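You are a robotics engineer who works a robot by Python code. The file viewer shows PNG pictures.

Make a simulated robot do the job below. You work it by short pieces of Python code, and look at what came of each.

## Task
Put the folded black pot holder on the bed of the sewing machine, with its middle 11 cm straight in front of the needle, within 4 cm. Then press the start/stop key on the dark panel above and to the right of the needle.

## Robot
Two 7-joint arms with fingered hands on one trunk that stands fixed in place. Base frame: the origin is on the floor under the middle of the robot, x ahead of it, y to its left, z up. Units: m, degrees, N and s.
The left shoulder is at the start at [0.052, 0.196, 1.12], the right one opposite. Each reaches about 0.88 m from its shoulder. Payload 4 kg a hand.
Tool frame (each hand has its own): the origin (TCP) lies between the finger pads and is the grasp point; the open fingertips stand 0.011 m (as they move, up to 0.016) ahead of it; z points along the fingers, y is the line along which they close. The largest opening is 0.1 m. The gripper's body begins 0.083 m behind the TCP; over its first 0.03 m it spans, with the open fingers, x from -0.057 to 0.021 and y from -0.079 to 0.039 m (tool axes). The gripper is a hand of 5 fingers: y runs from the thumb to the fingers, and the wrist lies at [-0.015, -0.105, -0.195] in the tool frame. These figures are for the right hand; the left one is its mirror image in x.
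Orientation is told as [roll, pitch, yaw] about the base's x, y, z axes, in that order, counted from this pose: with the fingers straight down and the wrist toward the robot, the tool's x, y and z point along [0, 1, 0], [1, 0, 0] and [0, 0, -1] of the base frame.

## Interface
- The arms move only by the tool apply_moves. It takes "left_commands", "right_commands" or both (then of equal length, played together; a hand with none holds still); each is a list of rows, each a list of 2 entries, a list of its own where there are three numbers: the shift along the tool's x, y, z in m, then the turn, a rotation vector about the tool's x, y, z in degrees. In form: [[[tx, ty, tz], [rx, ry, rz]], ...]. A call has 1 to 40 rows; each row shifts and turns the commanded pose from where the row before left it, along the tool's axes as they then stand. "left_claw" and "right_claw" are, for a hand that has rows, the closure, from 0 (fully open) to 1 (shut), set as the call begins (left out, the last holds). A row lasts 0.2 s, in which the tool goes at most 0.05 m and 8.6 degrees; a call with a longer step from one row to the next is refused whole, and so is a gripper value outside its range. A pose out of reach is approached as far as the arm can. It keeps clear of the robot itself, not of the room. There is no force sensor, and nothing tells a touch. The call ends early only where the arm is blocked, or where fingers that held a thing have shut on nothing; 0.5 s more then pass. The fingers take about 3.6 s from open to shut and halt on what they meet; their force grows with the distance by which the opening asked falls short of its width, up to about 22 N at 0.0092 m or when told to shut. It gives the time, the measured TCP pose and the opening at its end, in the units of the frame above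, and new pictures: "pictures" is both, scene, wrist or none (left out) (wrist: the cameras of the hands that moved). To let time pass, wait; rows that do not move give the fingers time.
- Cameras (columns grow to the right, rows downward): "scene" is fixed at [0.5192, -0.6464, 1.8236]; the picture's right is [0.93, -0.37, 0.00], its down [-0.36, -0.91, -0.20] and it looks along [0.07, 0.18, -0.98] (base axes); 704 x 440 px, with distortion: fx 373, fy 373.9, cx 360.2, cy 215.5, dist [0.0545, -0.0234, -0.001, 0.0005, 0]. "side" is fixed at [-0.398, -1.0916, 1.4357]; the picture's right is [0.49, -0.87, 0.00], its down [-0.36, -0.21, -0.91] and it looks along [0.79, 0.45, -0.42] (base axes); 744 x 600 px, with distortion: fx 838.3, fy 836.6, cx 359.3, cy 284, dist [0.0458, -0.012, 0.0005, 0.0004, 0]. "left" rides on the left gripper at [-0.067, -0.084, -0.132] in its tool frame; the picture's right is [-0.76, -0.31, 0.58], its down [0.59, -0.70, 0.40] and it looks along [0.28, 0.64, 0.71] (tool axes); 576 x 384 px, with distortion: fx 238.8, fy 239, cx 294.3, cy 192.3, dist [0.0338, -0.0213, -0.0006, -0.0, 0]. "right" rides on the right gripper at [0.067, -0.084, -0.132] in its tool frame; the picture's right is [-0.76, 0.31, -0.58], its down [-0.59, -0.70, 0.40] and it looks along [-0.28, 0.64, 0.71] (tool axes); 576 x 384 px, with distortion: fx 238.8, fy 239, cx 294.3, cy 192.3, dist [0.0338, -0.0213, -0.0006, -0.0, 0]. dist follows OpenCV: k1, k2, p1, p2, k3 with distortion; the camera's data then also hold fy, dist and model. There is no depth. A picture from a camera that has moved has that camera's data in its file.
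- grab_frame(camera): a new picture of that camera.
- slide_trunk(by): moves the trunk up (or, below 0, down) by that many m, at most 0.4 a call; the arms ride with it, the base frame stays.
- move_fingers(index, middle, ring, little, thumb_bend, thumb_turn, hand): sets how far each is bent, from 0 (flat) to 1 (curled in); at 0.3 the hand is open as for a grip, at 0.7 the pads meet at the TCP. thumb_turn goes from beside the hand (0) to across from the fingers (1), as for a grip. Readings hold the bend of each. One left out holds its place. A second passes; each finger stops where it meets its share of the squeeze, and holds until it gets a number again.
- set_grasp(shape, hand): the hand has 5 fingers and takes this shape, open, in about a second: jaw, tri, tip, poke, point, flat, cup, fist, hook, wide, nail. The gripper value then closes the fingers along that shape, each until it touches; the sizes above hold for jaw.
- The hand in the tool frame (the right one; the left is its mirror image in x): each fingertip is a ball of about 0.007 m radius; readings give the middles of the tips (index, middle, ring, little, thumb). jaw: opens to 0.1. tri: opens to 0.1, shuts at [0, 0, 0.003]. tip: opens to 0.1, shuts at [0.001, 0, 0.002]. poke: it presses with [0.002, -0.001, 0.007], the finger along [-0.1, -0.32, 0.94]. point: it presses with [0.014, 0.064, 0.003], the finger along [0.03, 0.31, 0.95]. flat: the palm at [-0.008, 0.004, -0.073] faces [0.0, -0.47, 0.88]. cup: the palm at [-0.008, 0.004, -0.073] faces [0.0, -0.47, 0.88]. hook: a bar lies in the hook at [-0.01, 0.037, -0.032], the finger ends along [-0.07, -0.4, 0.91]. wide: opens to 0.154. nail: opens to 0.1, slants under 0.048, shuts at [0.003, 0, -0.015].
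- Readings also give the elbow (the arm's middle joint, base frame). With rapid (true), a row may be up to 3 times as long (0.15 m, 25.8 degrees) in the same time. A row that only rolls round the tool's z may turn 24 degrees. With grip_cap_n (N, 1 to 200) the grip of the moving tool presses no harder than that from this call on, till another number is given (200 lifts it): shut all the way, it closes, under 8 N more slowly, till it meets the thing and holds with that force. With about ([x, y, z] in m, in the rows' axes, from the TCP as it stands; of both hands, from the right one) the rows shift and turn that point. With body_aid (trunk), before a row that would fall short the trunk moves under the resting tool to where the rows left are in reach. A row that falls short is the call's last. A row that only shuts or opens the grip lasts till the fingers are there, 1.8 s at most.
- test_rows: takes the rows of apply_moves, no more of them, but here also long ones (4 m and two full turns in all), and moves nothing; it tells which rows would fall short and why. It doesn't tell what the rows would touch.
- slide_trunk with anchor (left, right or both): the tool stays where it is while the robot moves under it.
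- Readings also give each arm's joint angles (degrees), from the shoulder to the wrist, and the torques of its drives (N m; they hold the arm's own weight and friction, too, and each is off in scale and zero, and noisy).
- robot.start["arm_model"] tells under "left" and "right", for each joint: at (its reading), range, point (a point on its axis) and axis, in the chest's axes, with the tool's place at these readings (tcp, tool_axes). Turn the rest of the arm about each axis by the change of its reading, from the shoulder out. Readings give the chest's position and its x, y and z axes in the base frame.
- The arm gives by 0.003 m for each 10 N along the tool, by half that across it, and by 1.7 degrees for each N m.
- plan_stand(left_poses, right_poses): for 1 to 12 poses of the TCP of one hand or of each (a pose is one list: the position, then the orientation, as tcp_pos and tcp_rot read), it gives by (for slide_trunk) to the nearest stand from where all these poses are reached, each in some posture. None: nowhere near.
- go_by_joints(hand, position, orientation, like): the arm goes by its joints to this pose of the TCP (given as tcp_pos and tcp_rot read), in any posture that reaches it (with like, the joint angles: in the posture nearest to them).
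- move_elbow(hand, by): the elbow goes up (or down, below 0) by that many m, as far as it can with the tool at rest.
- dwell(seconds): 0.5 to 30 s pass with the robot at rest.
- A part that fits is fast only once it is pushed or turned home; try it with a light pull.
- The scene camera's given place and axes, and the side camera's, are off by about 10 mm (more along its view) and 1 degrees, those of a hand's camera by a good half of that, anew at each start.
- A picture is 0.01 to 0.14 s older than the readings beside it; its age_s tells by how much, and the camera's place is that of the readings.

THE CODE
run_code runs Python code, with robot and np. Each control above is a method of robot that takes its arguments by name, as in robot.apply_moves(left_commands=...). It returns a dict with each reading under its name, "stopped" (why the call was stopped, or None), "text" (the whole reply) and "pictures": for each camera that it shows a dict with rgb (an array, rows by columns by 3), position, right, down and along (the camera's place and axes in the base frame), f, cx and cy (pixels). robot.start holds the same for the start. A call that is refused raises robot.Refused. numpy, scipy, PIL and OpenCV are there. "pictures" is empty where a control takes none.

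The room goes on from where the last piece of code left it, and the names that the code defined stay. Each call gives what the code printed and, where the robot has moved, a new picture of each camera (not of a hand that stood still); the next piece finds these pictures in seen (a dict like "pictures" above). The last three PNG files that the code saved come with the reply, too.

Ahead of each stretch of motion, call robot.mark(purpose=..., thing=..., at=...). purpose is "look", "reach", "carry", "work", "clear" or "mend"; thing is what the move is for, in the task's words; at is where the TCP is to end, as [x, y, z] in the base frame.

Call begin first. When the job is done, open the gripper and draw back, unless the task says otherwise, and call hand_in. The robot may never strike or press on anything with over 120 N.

Request:
begin()

```text
The code runs in /workdir/runs/start0.
clock: 0.0
left_tcp_pos: [0.5726, -0.0905, 1.0692]
left_tcp_rot: [-0.1, 0.0, -0.1]
left_gripper_width: 0.0999
left_shape: jaw
left_bend: [0.3, 0.3, 0.3, 0.3, 0.3, 0.98]
left_fingertips: [[-0.0057, 0.0546, 0.0005], [0.0111, 0.0564, 0.0047], [0.0285, 0.0579, 0.0004], [0.0428, 0.0527, -0.0214], [0.0004, -0.0583, 0.003]]
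left_joint angles: [84.4, -1.7, -48.6, 88.0, 32.0, -115.2, 56.0]
left_joint torques: [16.23, 1.11, 6.29, 2.42, -0.36, 0.35, 0.1]
left_elbow: [0.3904, 0.163, 1.0701]
right_tcp_pos: [0.3606, -0.4112, 1.1173]
right_tcp_rot: [0.0, 0.0, 0.0]
right_gripper_width: 0.0997
right_shape: jaw
right_bend: [0.3, 0.3, 0.3, 0.3, 0.3, 0.98]
right_fingertips: [[0.0063, 0.0553, -0.0004], [-0.0109, 0.0575, 0.0045], [-0.0281, 0.0564, -0.0002], [-0.0428, 0.0527, -0.0213], [0.0004, -0.0588, 0.0035]]
right_joint angles: [49.9, 125.2, -25.4, 124.6, 113.1, -58.3, 17.8]
right_joint torques: [1.5, 8.98, 6.67, -4.03, -0.02, 0.72, 0.03]
right_elbow: [-0.0565, -0.483, 1.2748]
trunk travel left (down, up): [-0.319, 0.428]
chest position: [0.0327, -0.0001, 1.1219]
chest axes: [[0.9941, 0.0, -0.1082], [0.0, 1.0, 0.0002], [0.1082, -0.0002, 0.9941]]
at 0 s; pictures: scene, right, left, side
```

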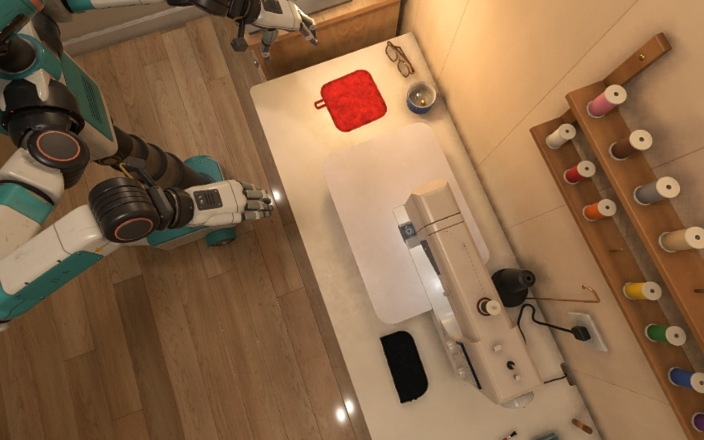

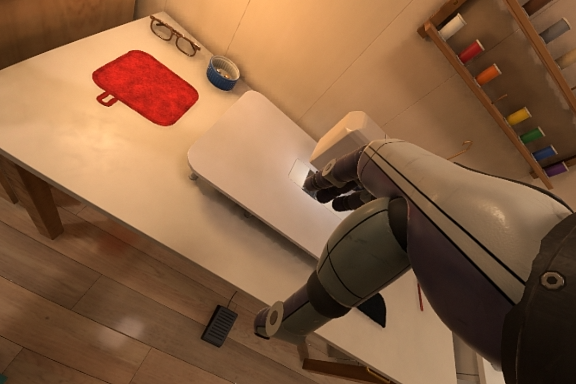

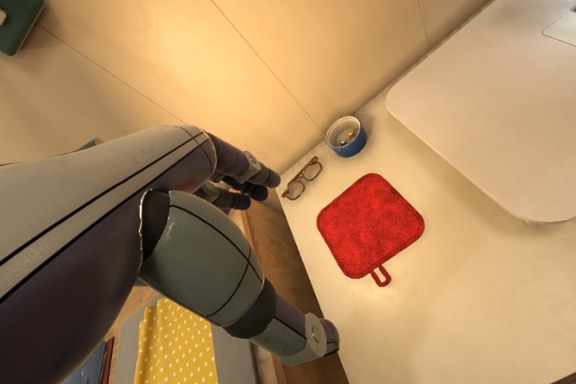

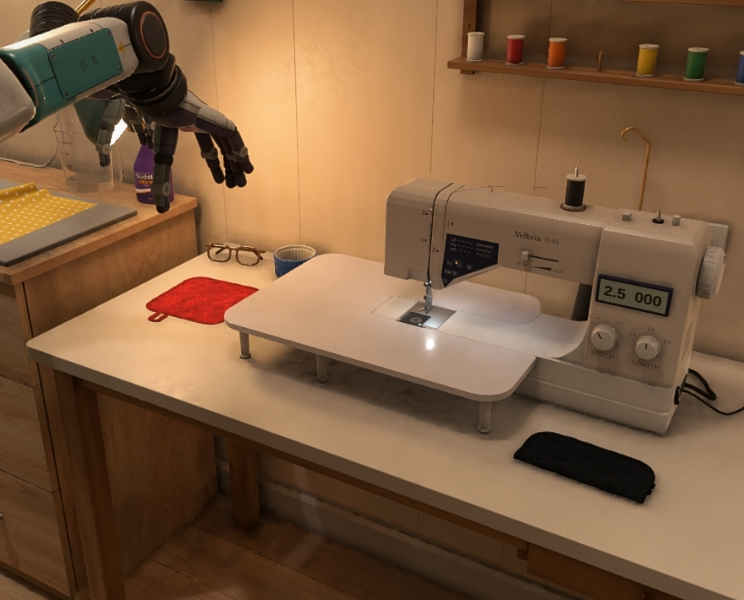

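```python
import cv2, json
from PIL import Image
S=robot.start
print(S.keys())
for k,p in S['pictures'].items():
    print(k,{a:(b if a!='rgb' else b.shape) for a,b in p.items()})
print(json.dumps(S['arm_model'],default=str))
def crop(p,box,sc,name,gain=1.0):
    im=p['rgb'] if isinstance(p,dict) else p
    x0,y0,x1,y1=box
    c=im[y0:y1,x0:x1]
    c=cv2.resize(c,None,fx=sc,fy=sc,interpolation=cv2.INTER_CUBIC)
    if gain!=1.0:
        c=(255*(c/255.0)**(1/gain)).astype(np.uint8)
    Image.fromarray(c).save(name)
P=S['pictures']
crop(P['side'],(370,170,570,350),5,'a.png',1.3)
crop(P['scene'],(340,160,560,420),4,'b.png',1.3)
crop(P['side'],(490,400,690,530),5,'c.png',2)
```

```text
dict_keys(['stopped', 'text', 'clock', 'left_tcp_pos', 'left_tcp_rot', 'left_gripper_width', 'left_shape', 'left_bend', 'left_fingertips', 'left_joint angles', 'left_joint torques', 'left_elbow', 'right_tcp_pos', 'right_tcp_rot', 'right_gripper_width', 'right_shape', 'right_bend', 'right_fingertips', 'right_joint angles', 'right_joint torques', 'right_elbow', 'trunk travel left (down, up)', 'chest position', 'chest axes', 'pictures', 'arm_model'])
scene {'position': array([ 0.5192, -0.6464,  1.8236]), 'right': array([ 0.9299, -0.3677,  0.    ]), 'down': array([-0.3606, -0.912 , -0.1957]), 'along': array([ 0.072 ,  0.182 , -0.9807]), 'f': 373.0, 'cx': 360.2, 'cy': 215.5, 'fy': 373.9, 'dist': array([ 0.0545, -0.0234, -0.001 ,  0.0005,  0.    ]), 'model': 'radial', 'age_s': 0.042, 'rgb': (440, 704, 3)}
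right {'position': array([ 0.2752, -0.3449,  1.2484]), 'right': array([ 0.3057, -0.7579,  0.5763]), 'down': array([-0.7037, -0.5876, -0.3994]), 'along': array([ 0.6413, -0.2835, -0.713 ]), 'f': 238.8, 'cx': 294.3, 'cy': 192.3, 'fy': 239.0, 'dist': array([ 0.0338, -0.0213, -0.0006, -0.    ,  0.    ]), 'model': 'radial', 'age_s': 0.018, 'rgb': (384, 576, 3)}
left {'position': array([ 0.4891, -0.1577,  1.2029]), 'right': array([-0.3061, -0.7569, -0.5772]), 'down': array([-0.7029,  0.5887, -0.3991]), 'along': array([ 0.642 ,  0.2836, -0.7123]), 'f': 238.8, 'cx': 294.3, 'cy': 192.3, 'fy': 239.0, 'dist': array([ 0.0338, -0.0213, -0.0006, -0.    ,  0.    ]), 'model': 'radial', 'age_s': 0.017, 'rgb': (384, 576, 3)}
side {'position': array([-0.398 , -1.0916,  1.4357]), 'right': array([ 0.4949, -0.8689,  0.    ]), 'down': array([-0.3624, -0.2064, -0.9089]), 'along': array([ 0.7898,  0.4498, -0.417 ]), 'f': 838.3, 'cx': 359.3, 'cy': 284.0, 'fy': 836.6, 'dist': array([ 0.0458, -0.012 ,  0.0005,  0.0004,  0.    ]), 'model': 'radial', 'age_s': 0.04, 'rgb': (600, 744, 3)}
{"left": {"at": [84.37, -1.7, -48.61, 87.98, 31.98, -115.17, 56.02], "range": [[-66.0, 170.0], [-23.0, 147.0], [-147.0, 147.0], [2.0, 144.0], [-164.0, 164.0], [-115.0, 115.0], [-172.0, 172.0]], "point": [[0.0196, 0.1254, 0.0002], [0.0196, 0.1964, 0.0002], [0.122, 0.1933, -0.0098], [0.3623, 0.1634, -0.0132], [0.4003, 0.0872, 0.0496], [0.417, -0.0744, 0.1911], [0.4547, -0.0744, 0.151]], "axis": [[0.0, -1.0, 0.0002], [0.0978, 0.0002, 0.9952], [-0.9948, 0.0296, 0.0977], [-0.0928, -0.661, -0.7446], [-0.0775, 0.7504, -0.6564], [-0.6045, -0.5589, -0.5676], [-0.6846, 0.0002, 0.7289]], "slides": [false, false, false, false, false, false, false], "tcp": [0.5427, -0.0895, 0.0086], "tool_axes": [[0.0001, 1.0, -0.0002], [0.9941, -0.0001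, 0.1081], [0.1081, -0.0002, -0.9941]]}, "right": {"at": [49.89, 125.19, -25.45, 124.58, 113.09, -58.31, 17.77], "range": [[-66.0, 170.0], [-23.0, 147.0], [-147.0, 147.0], [2.0, 144.0], [-164.0, 164.0], [-115.0, 115.0], [-172.0, 172.0]], "point": [[0.0196, -0.125, 0.0003], [0.0195, -0.196, 0.0003], [-0.0258, -0.2801, 0.0385], [-0.1059, -0.484, 0.1418], [-0.0059, -0.4824, 0.1766], [0.1988, -0.4263, 0.2136], [0.2364, -0.4263, 0.1735]], "axis": [[0.0, -1.0, 0.0002], [-0.644, -0.0001, -0.765], [-0.4408, -0.8172, 0.3712], [-0.2879, 0.5205, 0.8039], [0.9502, 0.2601, 0.1718], [0.2229, -0.9523, 0.2086], [0.6845, 0.0006, -0.729]], "slides": [false, false, false, false, false, false, false], "tcp": [0.3244, -0.4112, 0.0311], "tool_axes": [[-0.0005, 1.0, 0.0004], [0.9942, 0.0004, 0.1079], [0.1079, 0.0004, -0.9942]]}}
at 0 s; pictures: a.png, b.png, c.png
```

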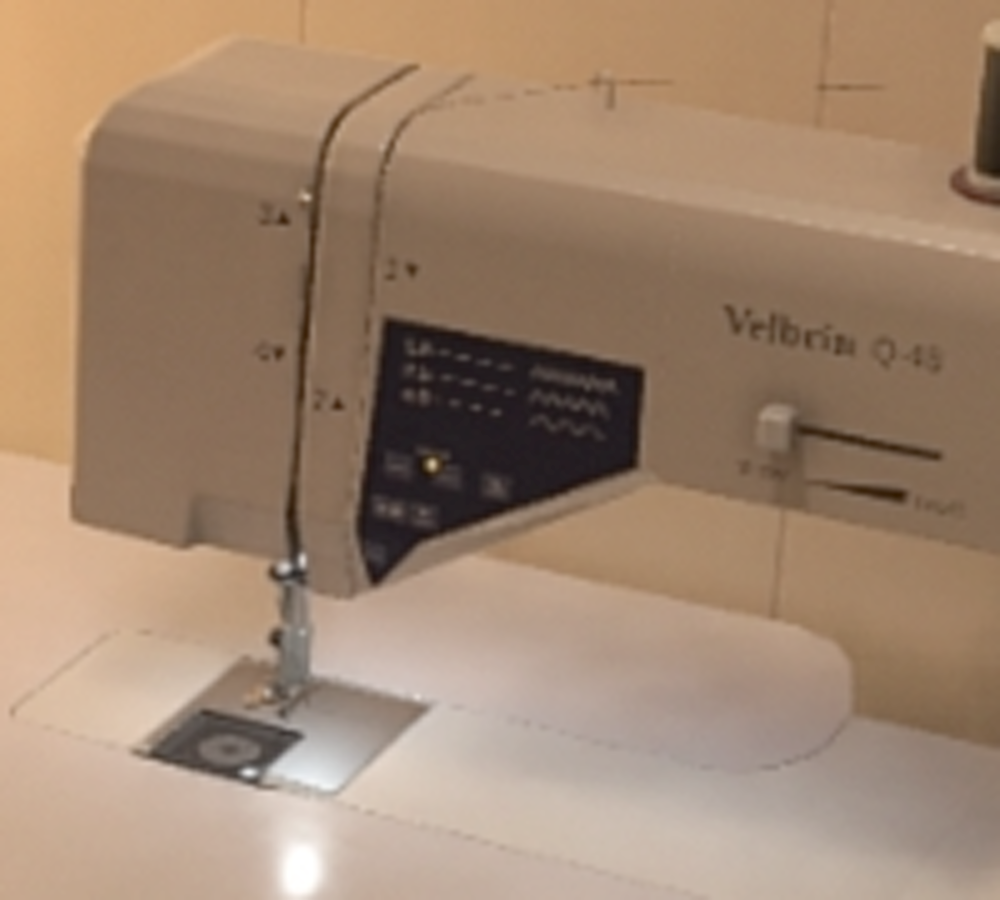

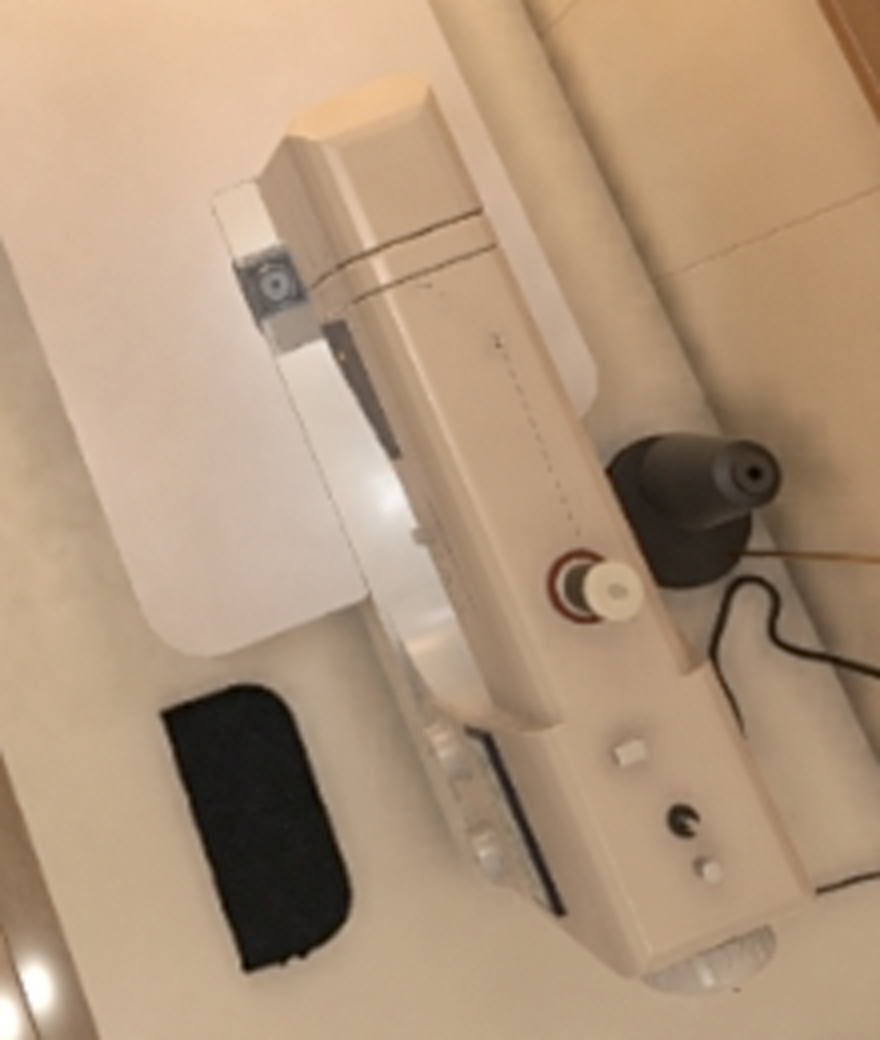

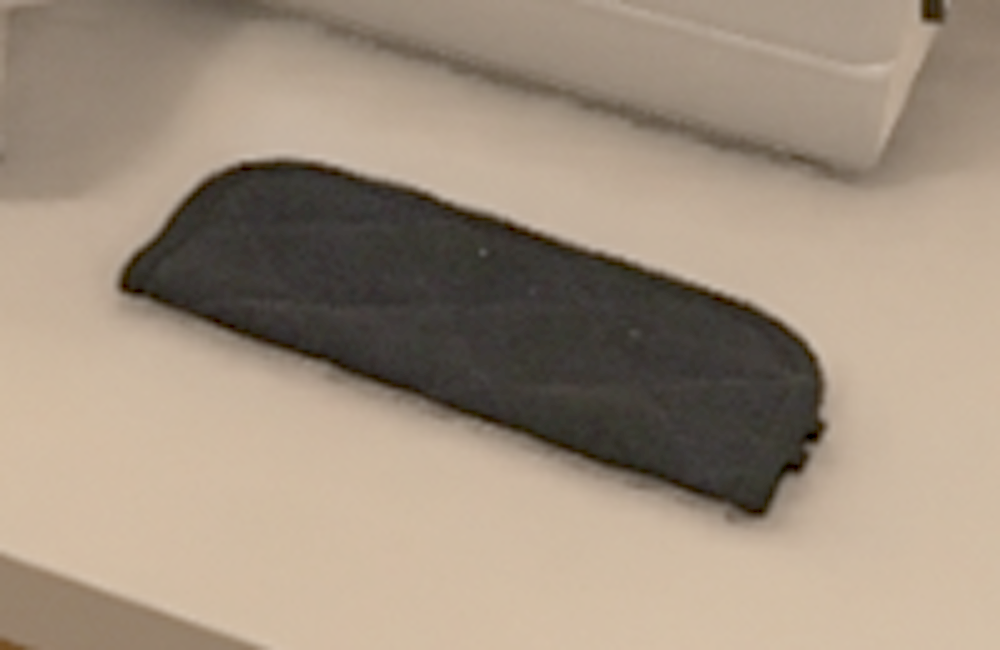

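```python
def ray(p,u,v):
    K=np.array([[p['f'],0,p['cx']],[0,p.get('fy',p['f']),p['cy']],[0,0,1]])
    n=cv2.undistortPoints(np.array([[[u,v]]],float),K,np.array(p['dist'],float))[0,0]
    d=n[0]*np.array(p['right'])+n[1]*np.array(p['down'])+np.array(p['along'])
    return np.array(p['position'],float),d/np.linalg.norm(d)
def proj(p,X):
    X=np.atleast_2d(np.array(X,float))-p['position']
    c=np.stack([X@p['right'],X@p['down'],X@p['along']],1)
    K=np.array([[p['f'],0,p['cx']],[0,p.get('fy',p['f']),p['cy']],[0,0,1]])
    return cv2.projectPoints(c,np.zeros(3),np.zeros(3),K,np.array(p['dist'],float))[0][:,0]
def tri(obs):
    A=np.zeros((3,3));b=np.zeros(3);R=[]
    for p,u,v in obs:
        o,d=ray(p,u,v);M=np.eye(3)-np.outer(d,d);A+=M;b+=M@o;R.append((o,M))
    X=np.linalg.solve(A,b)
    return X.round(4),[round(float(np.linalg.norm(M@(X-o))),4) for o,M in R]
def onz(p,u,v,z):
    o,d=ray(p,u,v);return (o+d*(z-o[2])/d[2]).round(4)
def c2(box,sc,x,y): return (box[0]+(x+.5)/sc-.5, box[1]+(y+.5)/sc-.5)
sd,sc_=P['side'],P['scene']
A=lambda x,y:(sd,*c2((370,170),5,x,y))
B=lambda x,y:(sc_,*c2((340,160),4,x,y))
C=lambda x,y:(sd,*c2((490,400),5,x,y))
print('bobbin',tri([A(228,748),B(275,286)]))
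print('led',tri([A(432,464),B(342,355)]))
print('bed cut corner',tri([A(12,712),B(213,197)]))
print('plate corner',tri([A(335,796),B(278,355)]))
print('panel TL',tri([A(386,319),B(345,320)]))
print('holder NL',tri([C(122,288),B(161,712)]))
print('holder NR',tri([C(765,514),B(245,971)]))
print('table corner',tri([(sd,27,343),(sc_,250,88)]))
print('spool top',tri([(sd,576,177),B(614,591)]))
crop(P['side'],(0,230,380,420),3,'a.png',1.3)
crop(P['scene'],(230,20,470,240),4,'b.png',1.)
crop(P['right'],(0,0,576,384),2,'c.png',1.3)
```

```text
bobbin (array([ 0.7045, -0.557 ,  0.8119]), [0.0103, 0.0103])
led (array([ 0.7053, -0.6222,  0.926 ]), [0.011, 0.011])
bed cut corner (array([ 0.6888, -0.4847,  0.8146]), [0.0107, 0.0107])
plate corner (array([ 0.688 , -0.6021,  0.8132]), [0.0111, 0.0111])
panel TL (array([ 0.7056, -0.6054,  0.9708]), [0.0102, 0.0102])
holder NL (array([ 0.527 , -0.796 ,  0.7376]), [0.0112, 0.0112])
holder NR (array([ 0.5166, -0.9688,  0.7378]), [0.0117, 0.0117])
table corner (array([0.4314, 0.0539, 0.7364]), [0.0094, 0.0094])
spool top (array([ 0.7513, -0.7803,  1.0729]), [0.0102, 0.0102])
at 0 s; pictures: a.png, b.png, c.png
```

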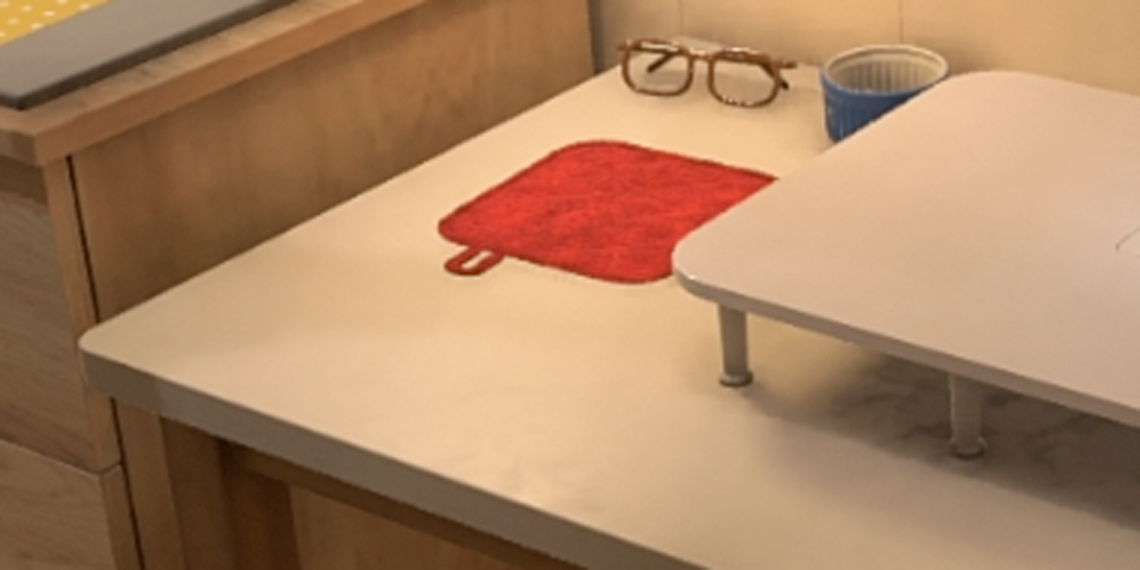

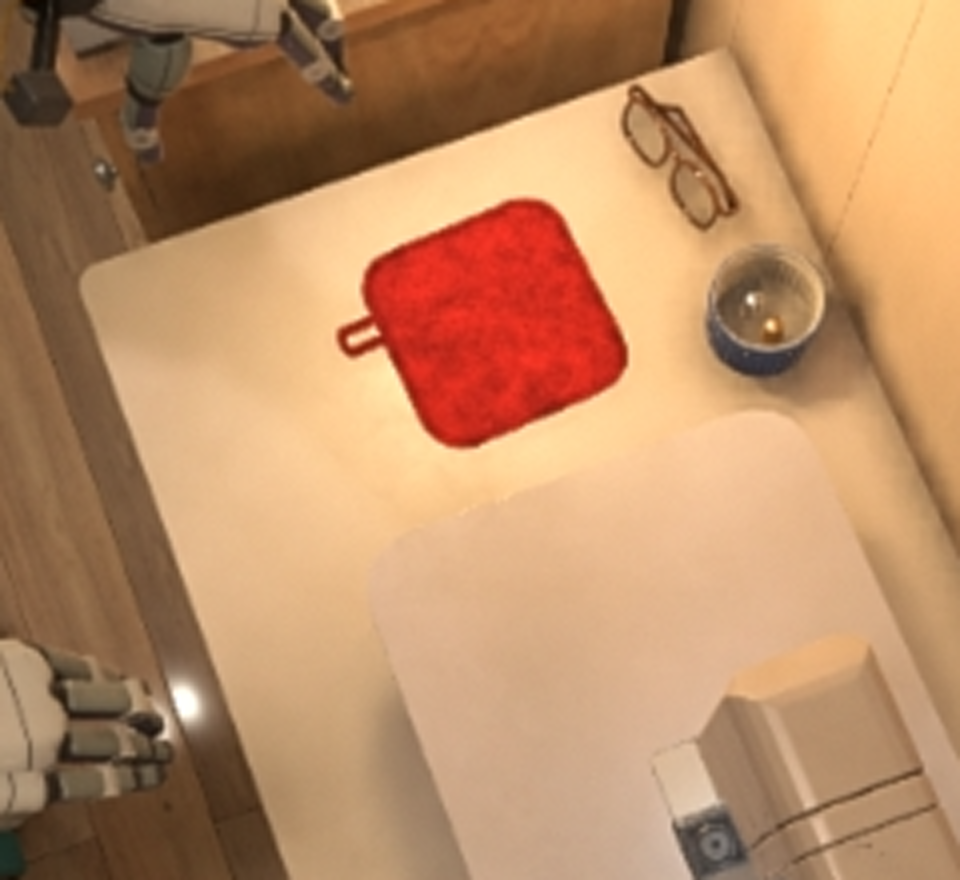

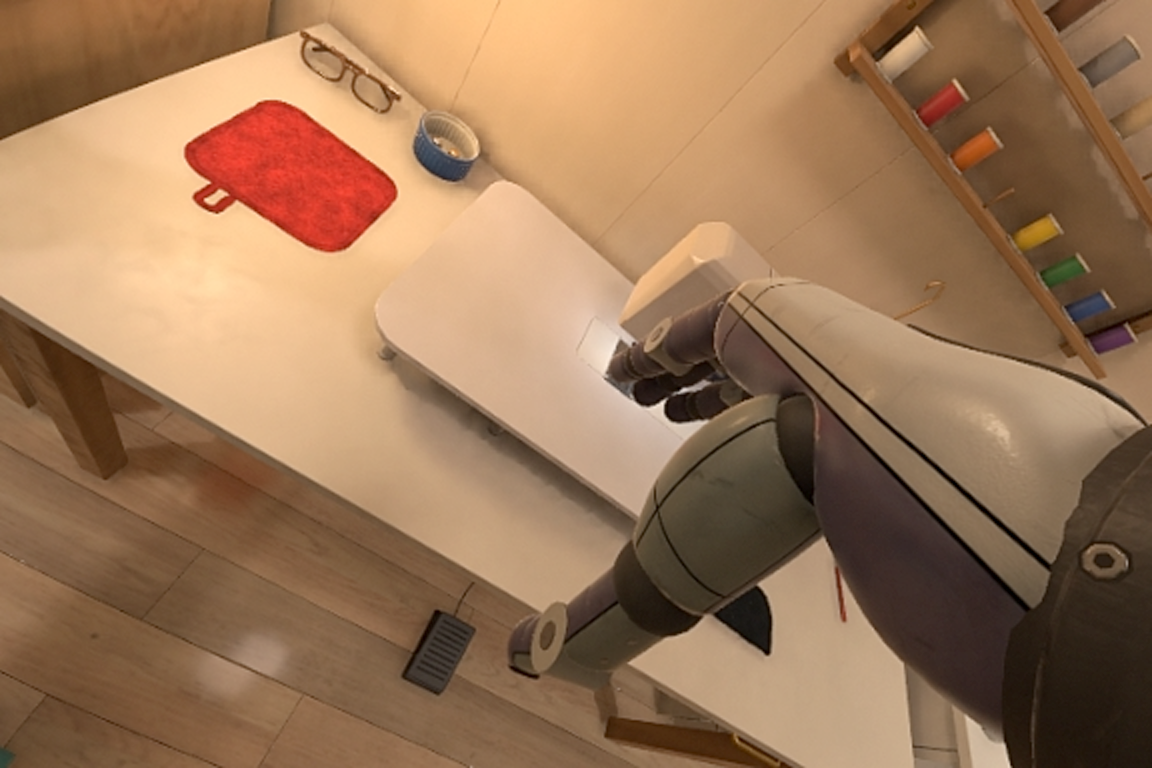

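```python
from scipy.spatial.transform import Rotation as Rot
R0=np.array([[0,1,0],[1,0,0],[0,0,-1]],float).T
def Rtool(rpy): return Rot.from_euler('xyz',rpy,degrees=True).as_matrix()@R0
def rpy_of(R): return Rot.from_matrix(R@R0.T).as_euler('xyz',degrees=True)
def tips(r,h):
    return np.array(r[h+'_tcp_pos'])+np.array(r[h+'_fingertips'])@Rtool(r[h+'_tcp_rot']).T
def cropm(p,box,sc,name,pts=None,gain=1.0,rad=None):
    x0,y0,x1,y1=box
    c=cv2.resize(p['rgb'][y0:y1,x0:x1],None,fx=sc,fy=sc,interpolation=cv2.INTER_CUBIC)
    c=(255*(c/255.0)**(1/gain)).astype(np.uint8).copy()
    if pts is not None:
        for X,(u,v) in zip(np.atleast_2d(pts),proj(p,pts)):
            r=3 if rad is None else int(rad*p['f']*sc/((X-p['position'])@p['along']))
            cv2.circle(c,(int(round((u-x0+.5)*sc-.5)),int(round((v-y0+.5)*sc-.5))),r,(0,255,0),1)
    Image.fromarray(c).save(name)
T=np.vstack([tips(S,'right'),tips(S,'left')])
cropm(sd,(80,100,280,230),6,'a.png',T,1.8,0.007)
cropm(sc_,(220,0,340,80),9,'b.png',T,1.8,0.007)
cropm(sc_,(190,160,300,240),9,'c.png',T,1.8,0.007)
```

```text
at 0 s; pictures: a.png, b.png, c.png
```

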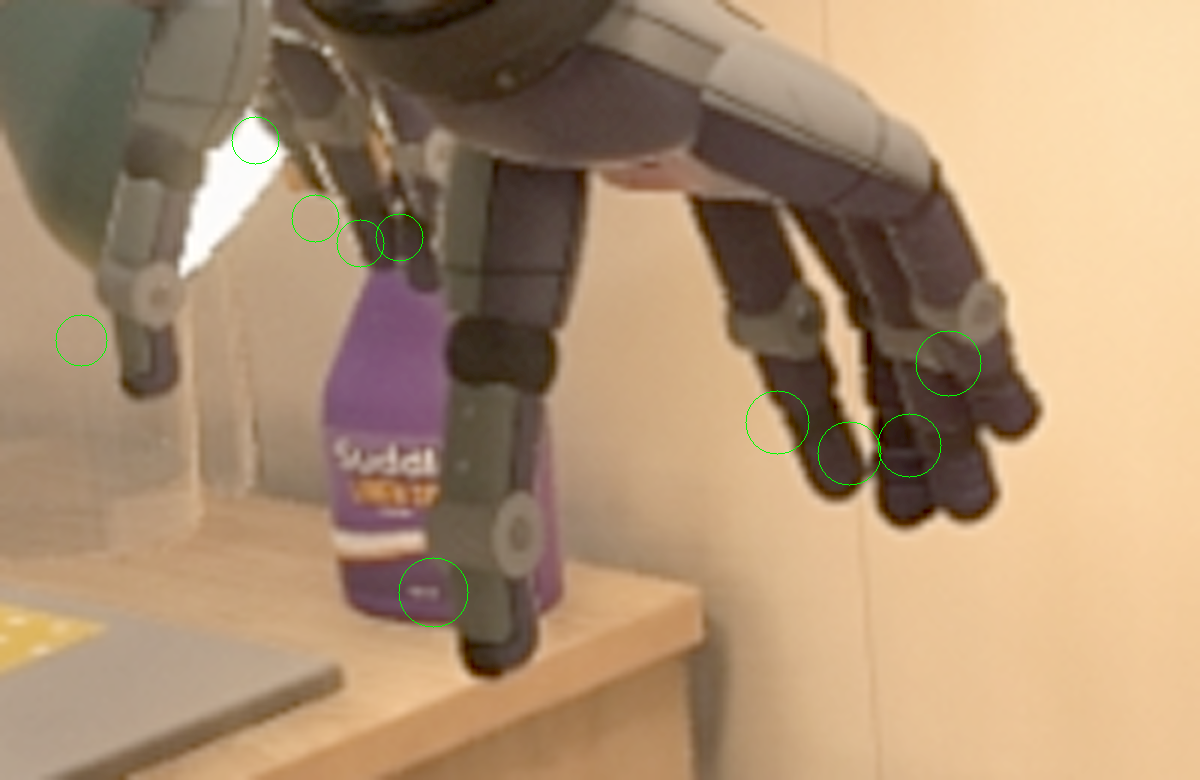

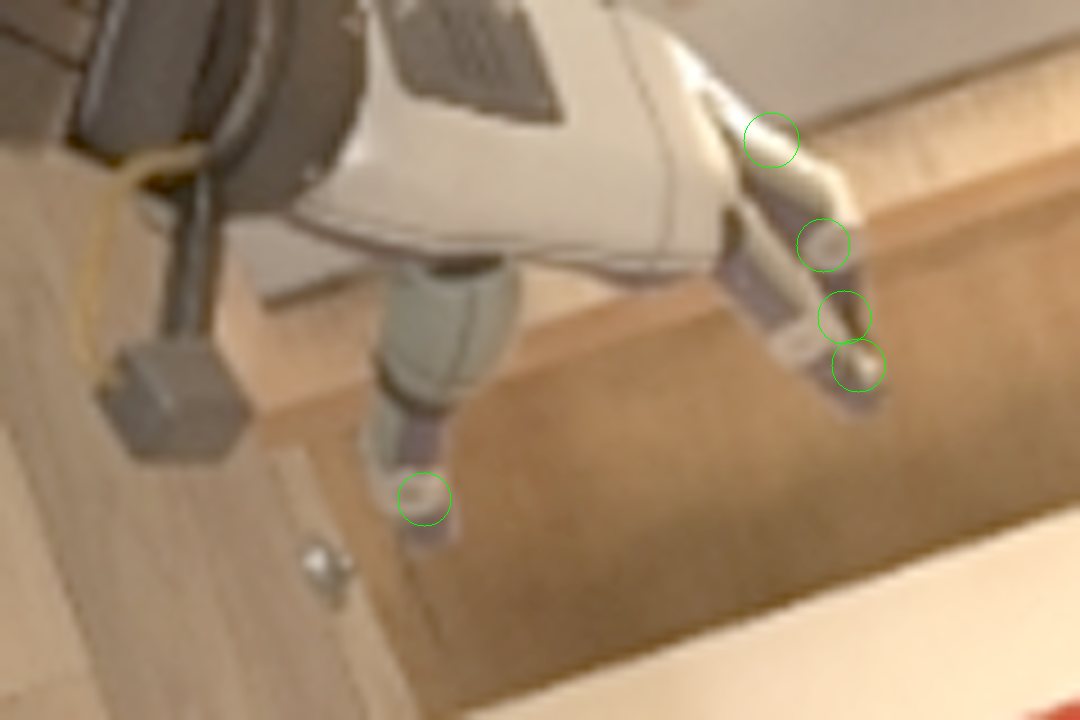

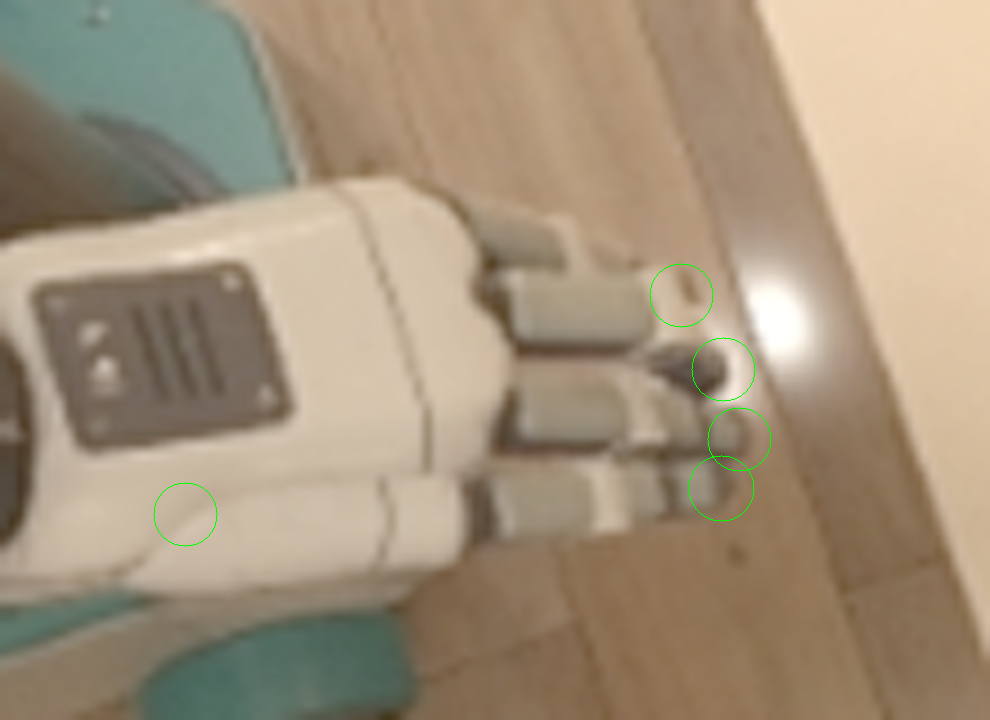

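```python
cropm(P['left'],(250,0,576,384),3,'a.png',tips(S,'left'),1.3,0.007)
cropm(P['right'],(70,0,400,240),4,'b.png',tips(S,'right'),1.2,0.007)
cropm(P['right'],(200,150,460,384),4,'c.png',tips(S,'right'),1.6,0.007)
```

```text
at 0 s; pictures: a.png, b.png, c.png
```

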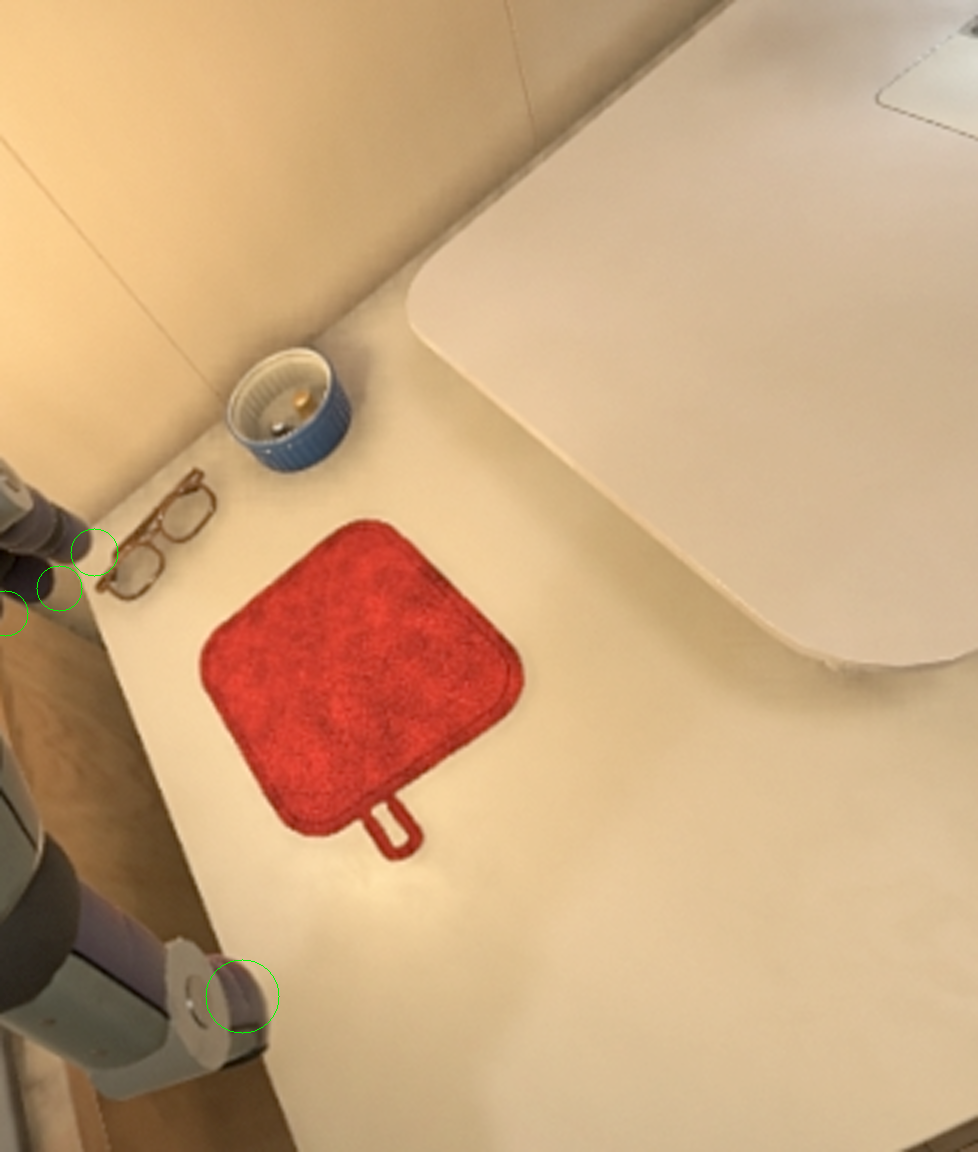

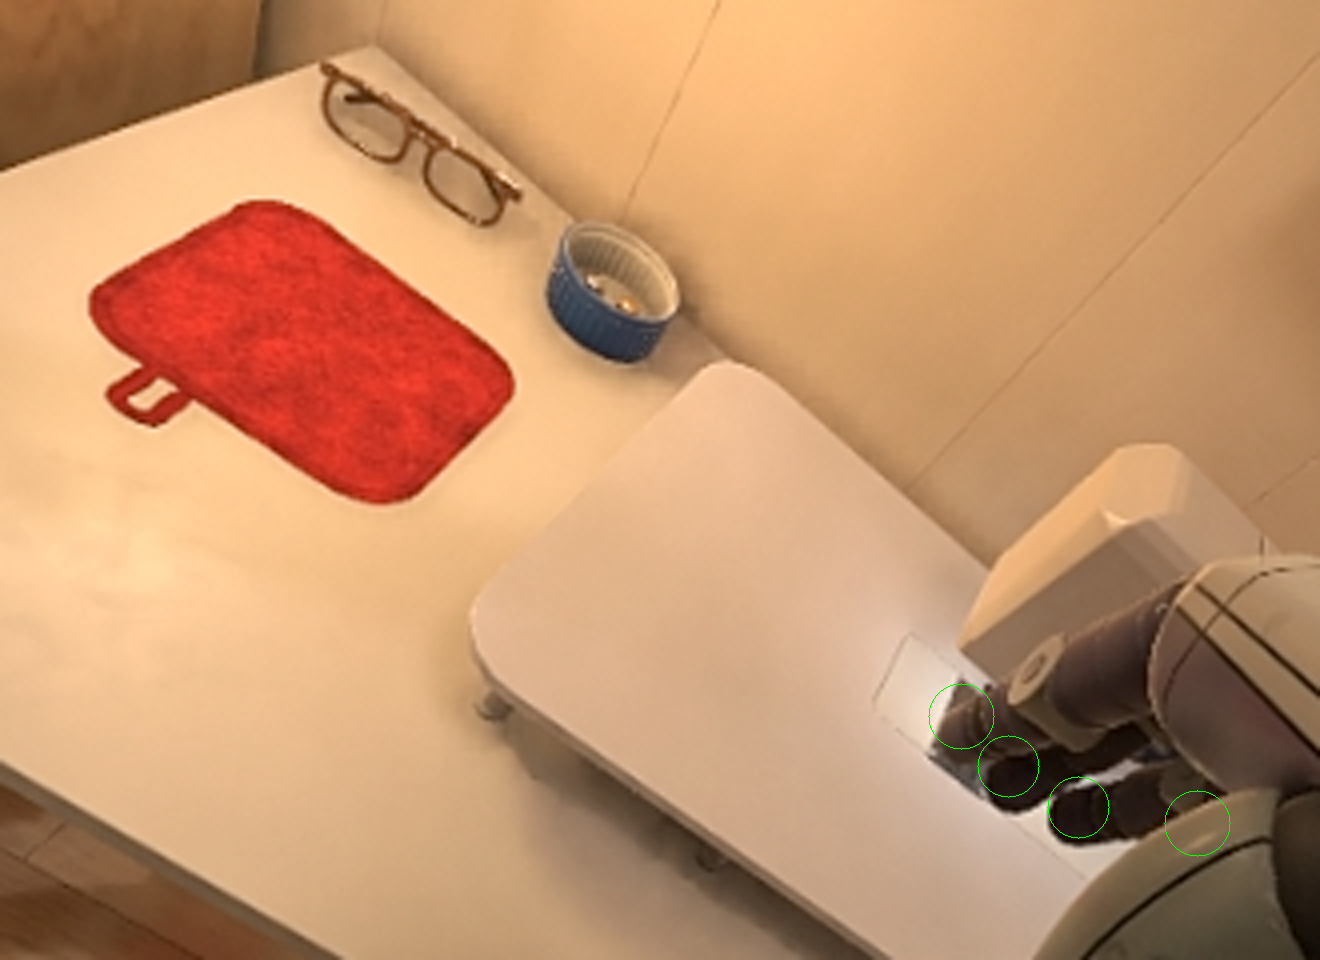

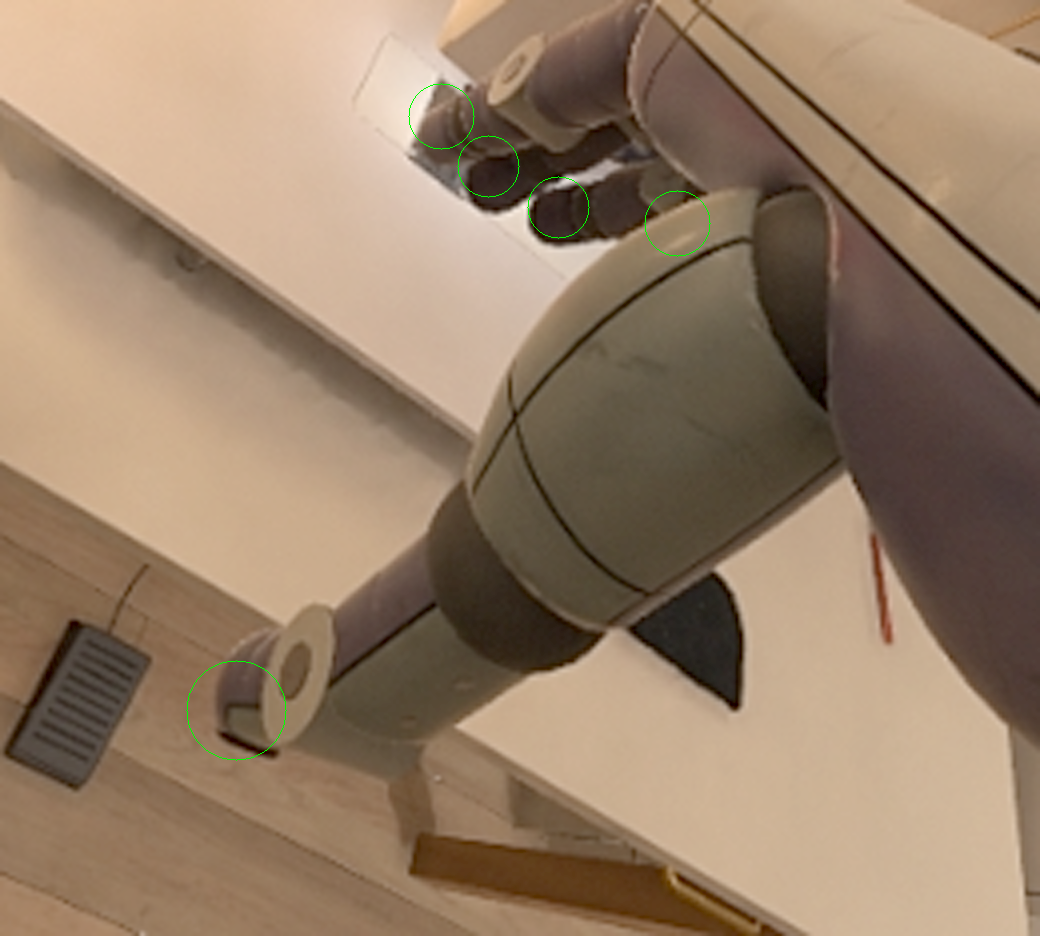

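```python
cropm(P['side'],(430,0,744,230),4,'a.png',None,1.3)
cropm(P['scene'],(504,20,704,400),3,'b.png',None,1.2)
cropm(P['right'],(396,0,576,200),5,'c.png',None,1.4)
```

```text
at 0 s; pictures: a.png, b.png, c.png
```

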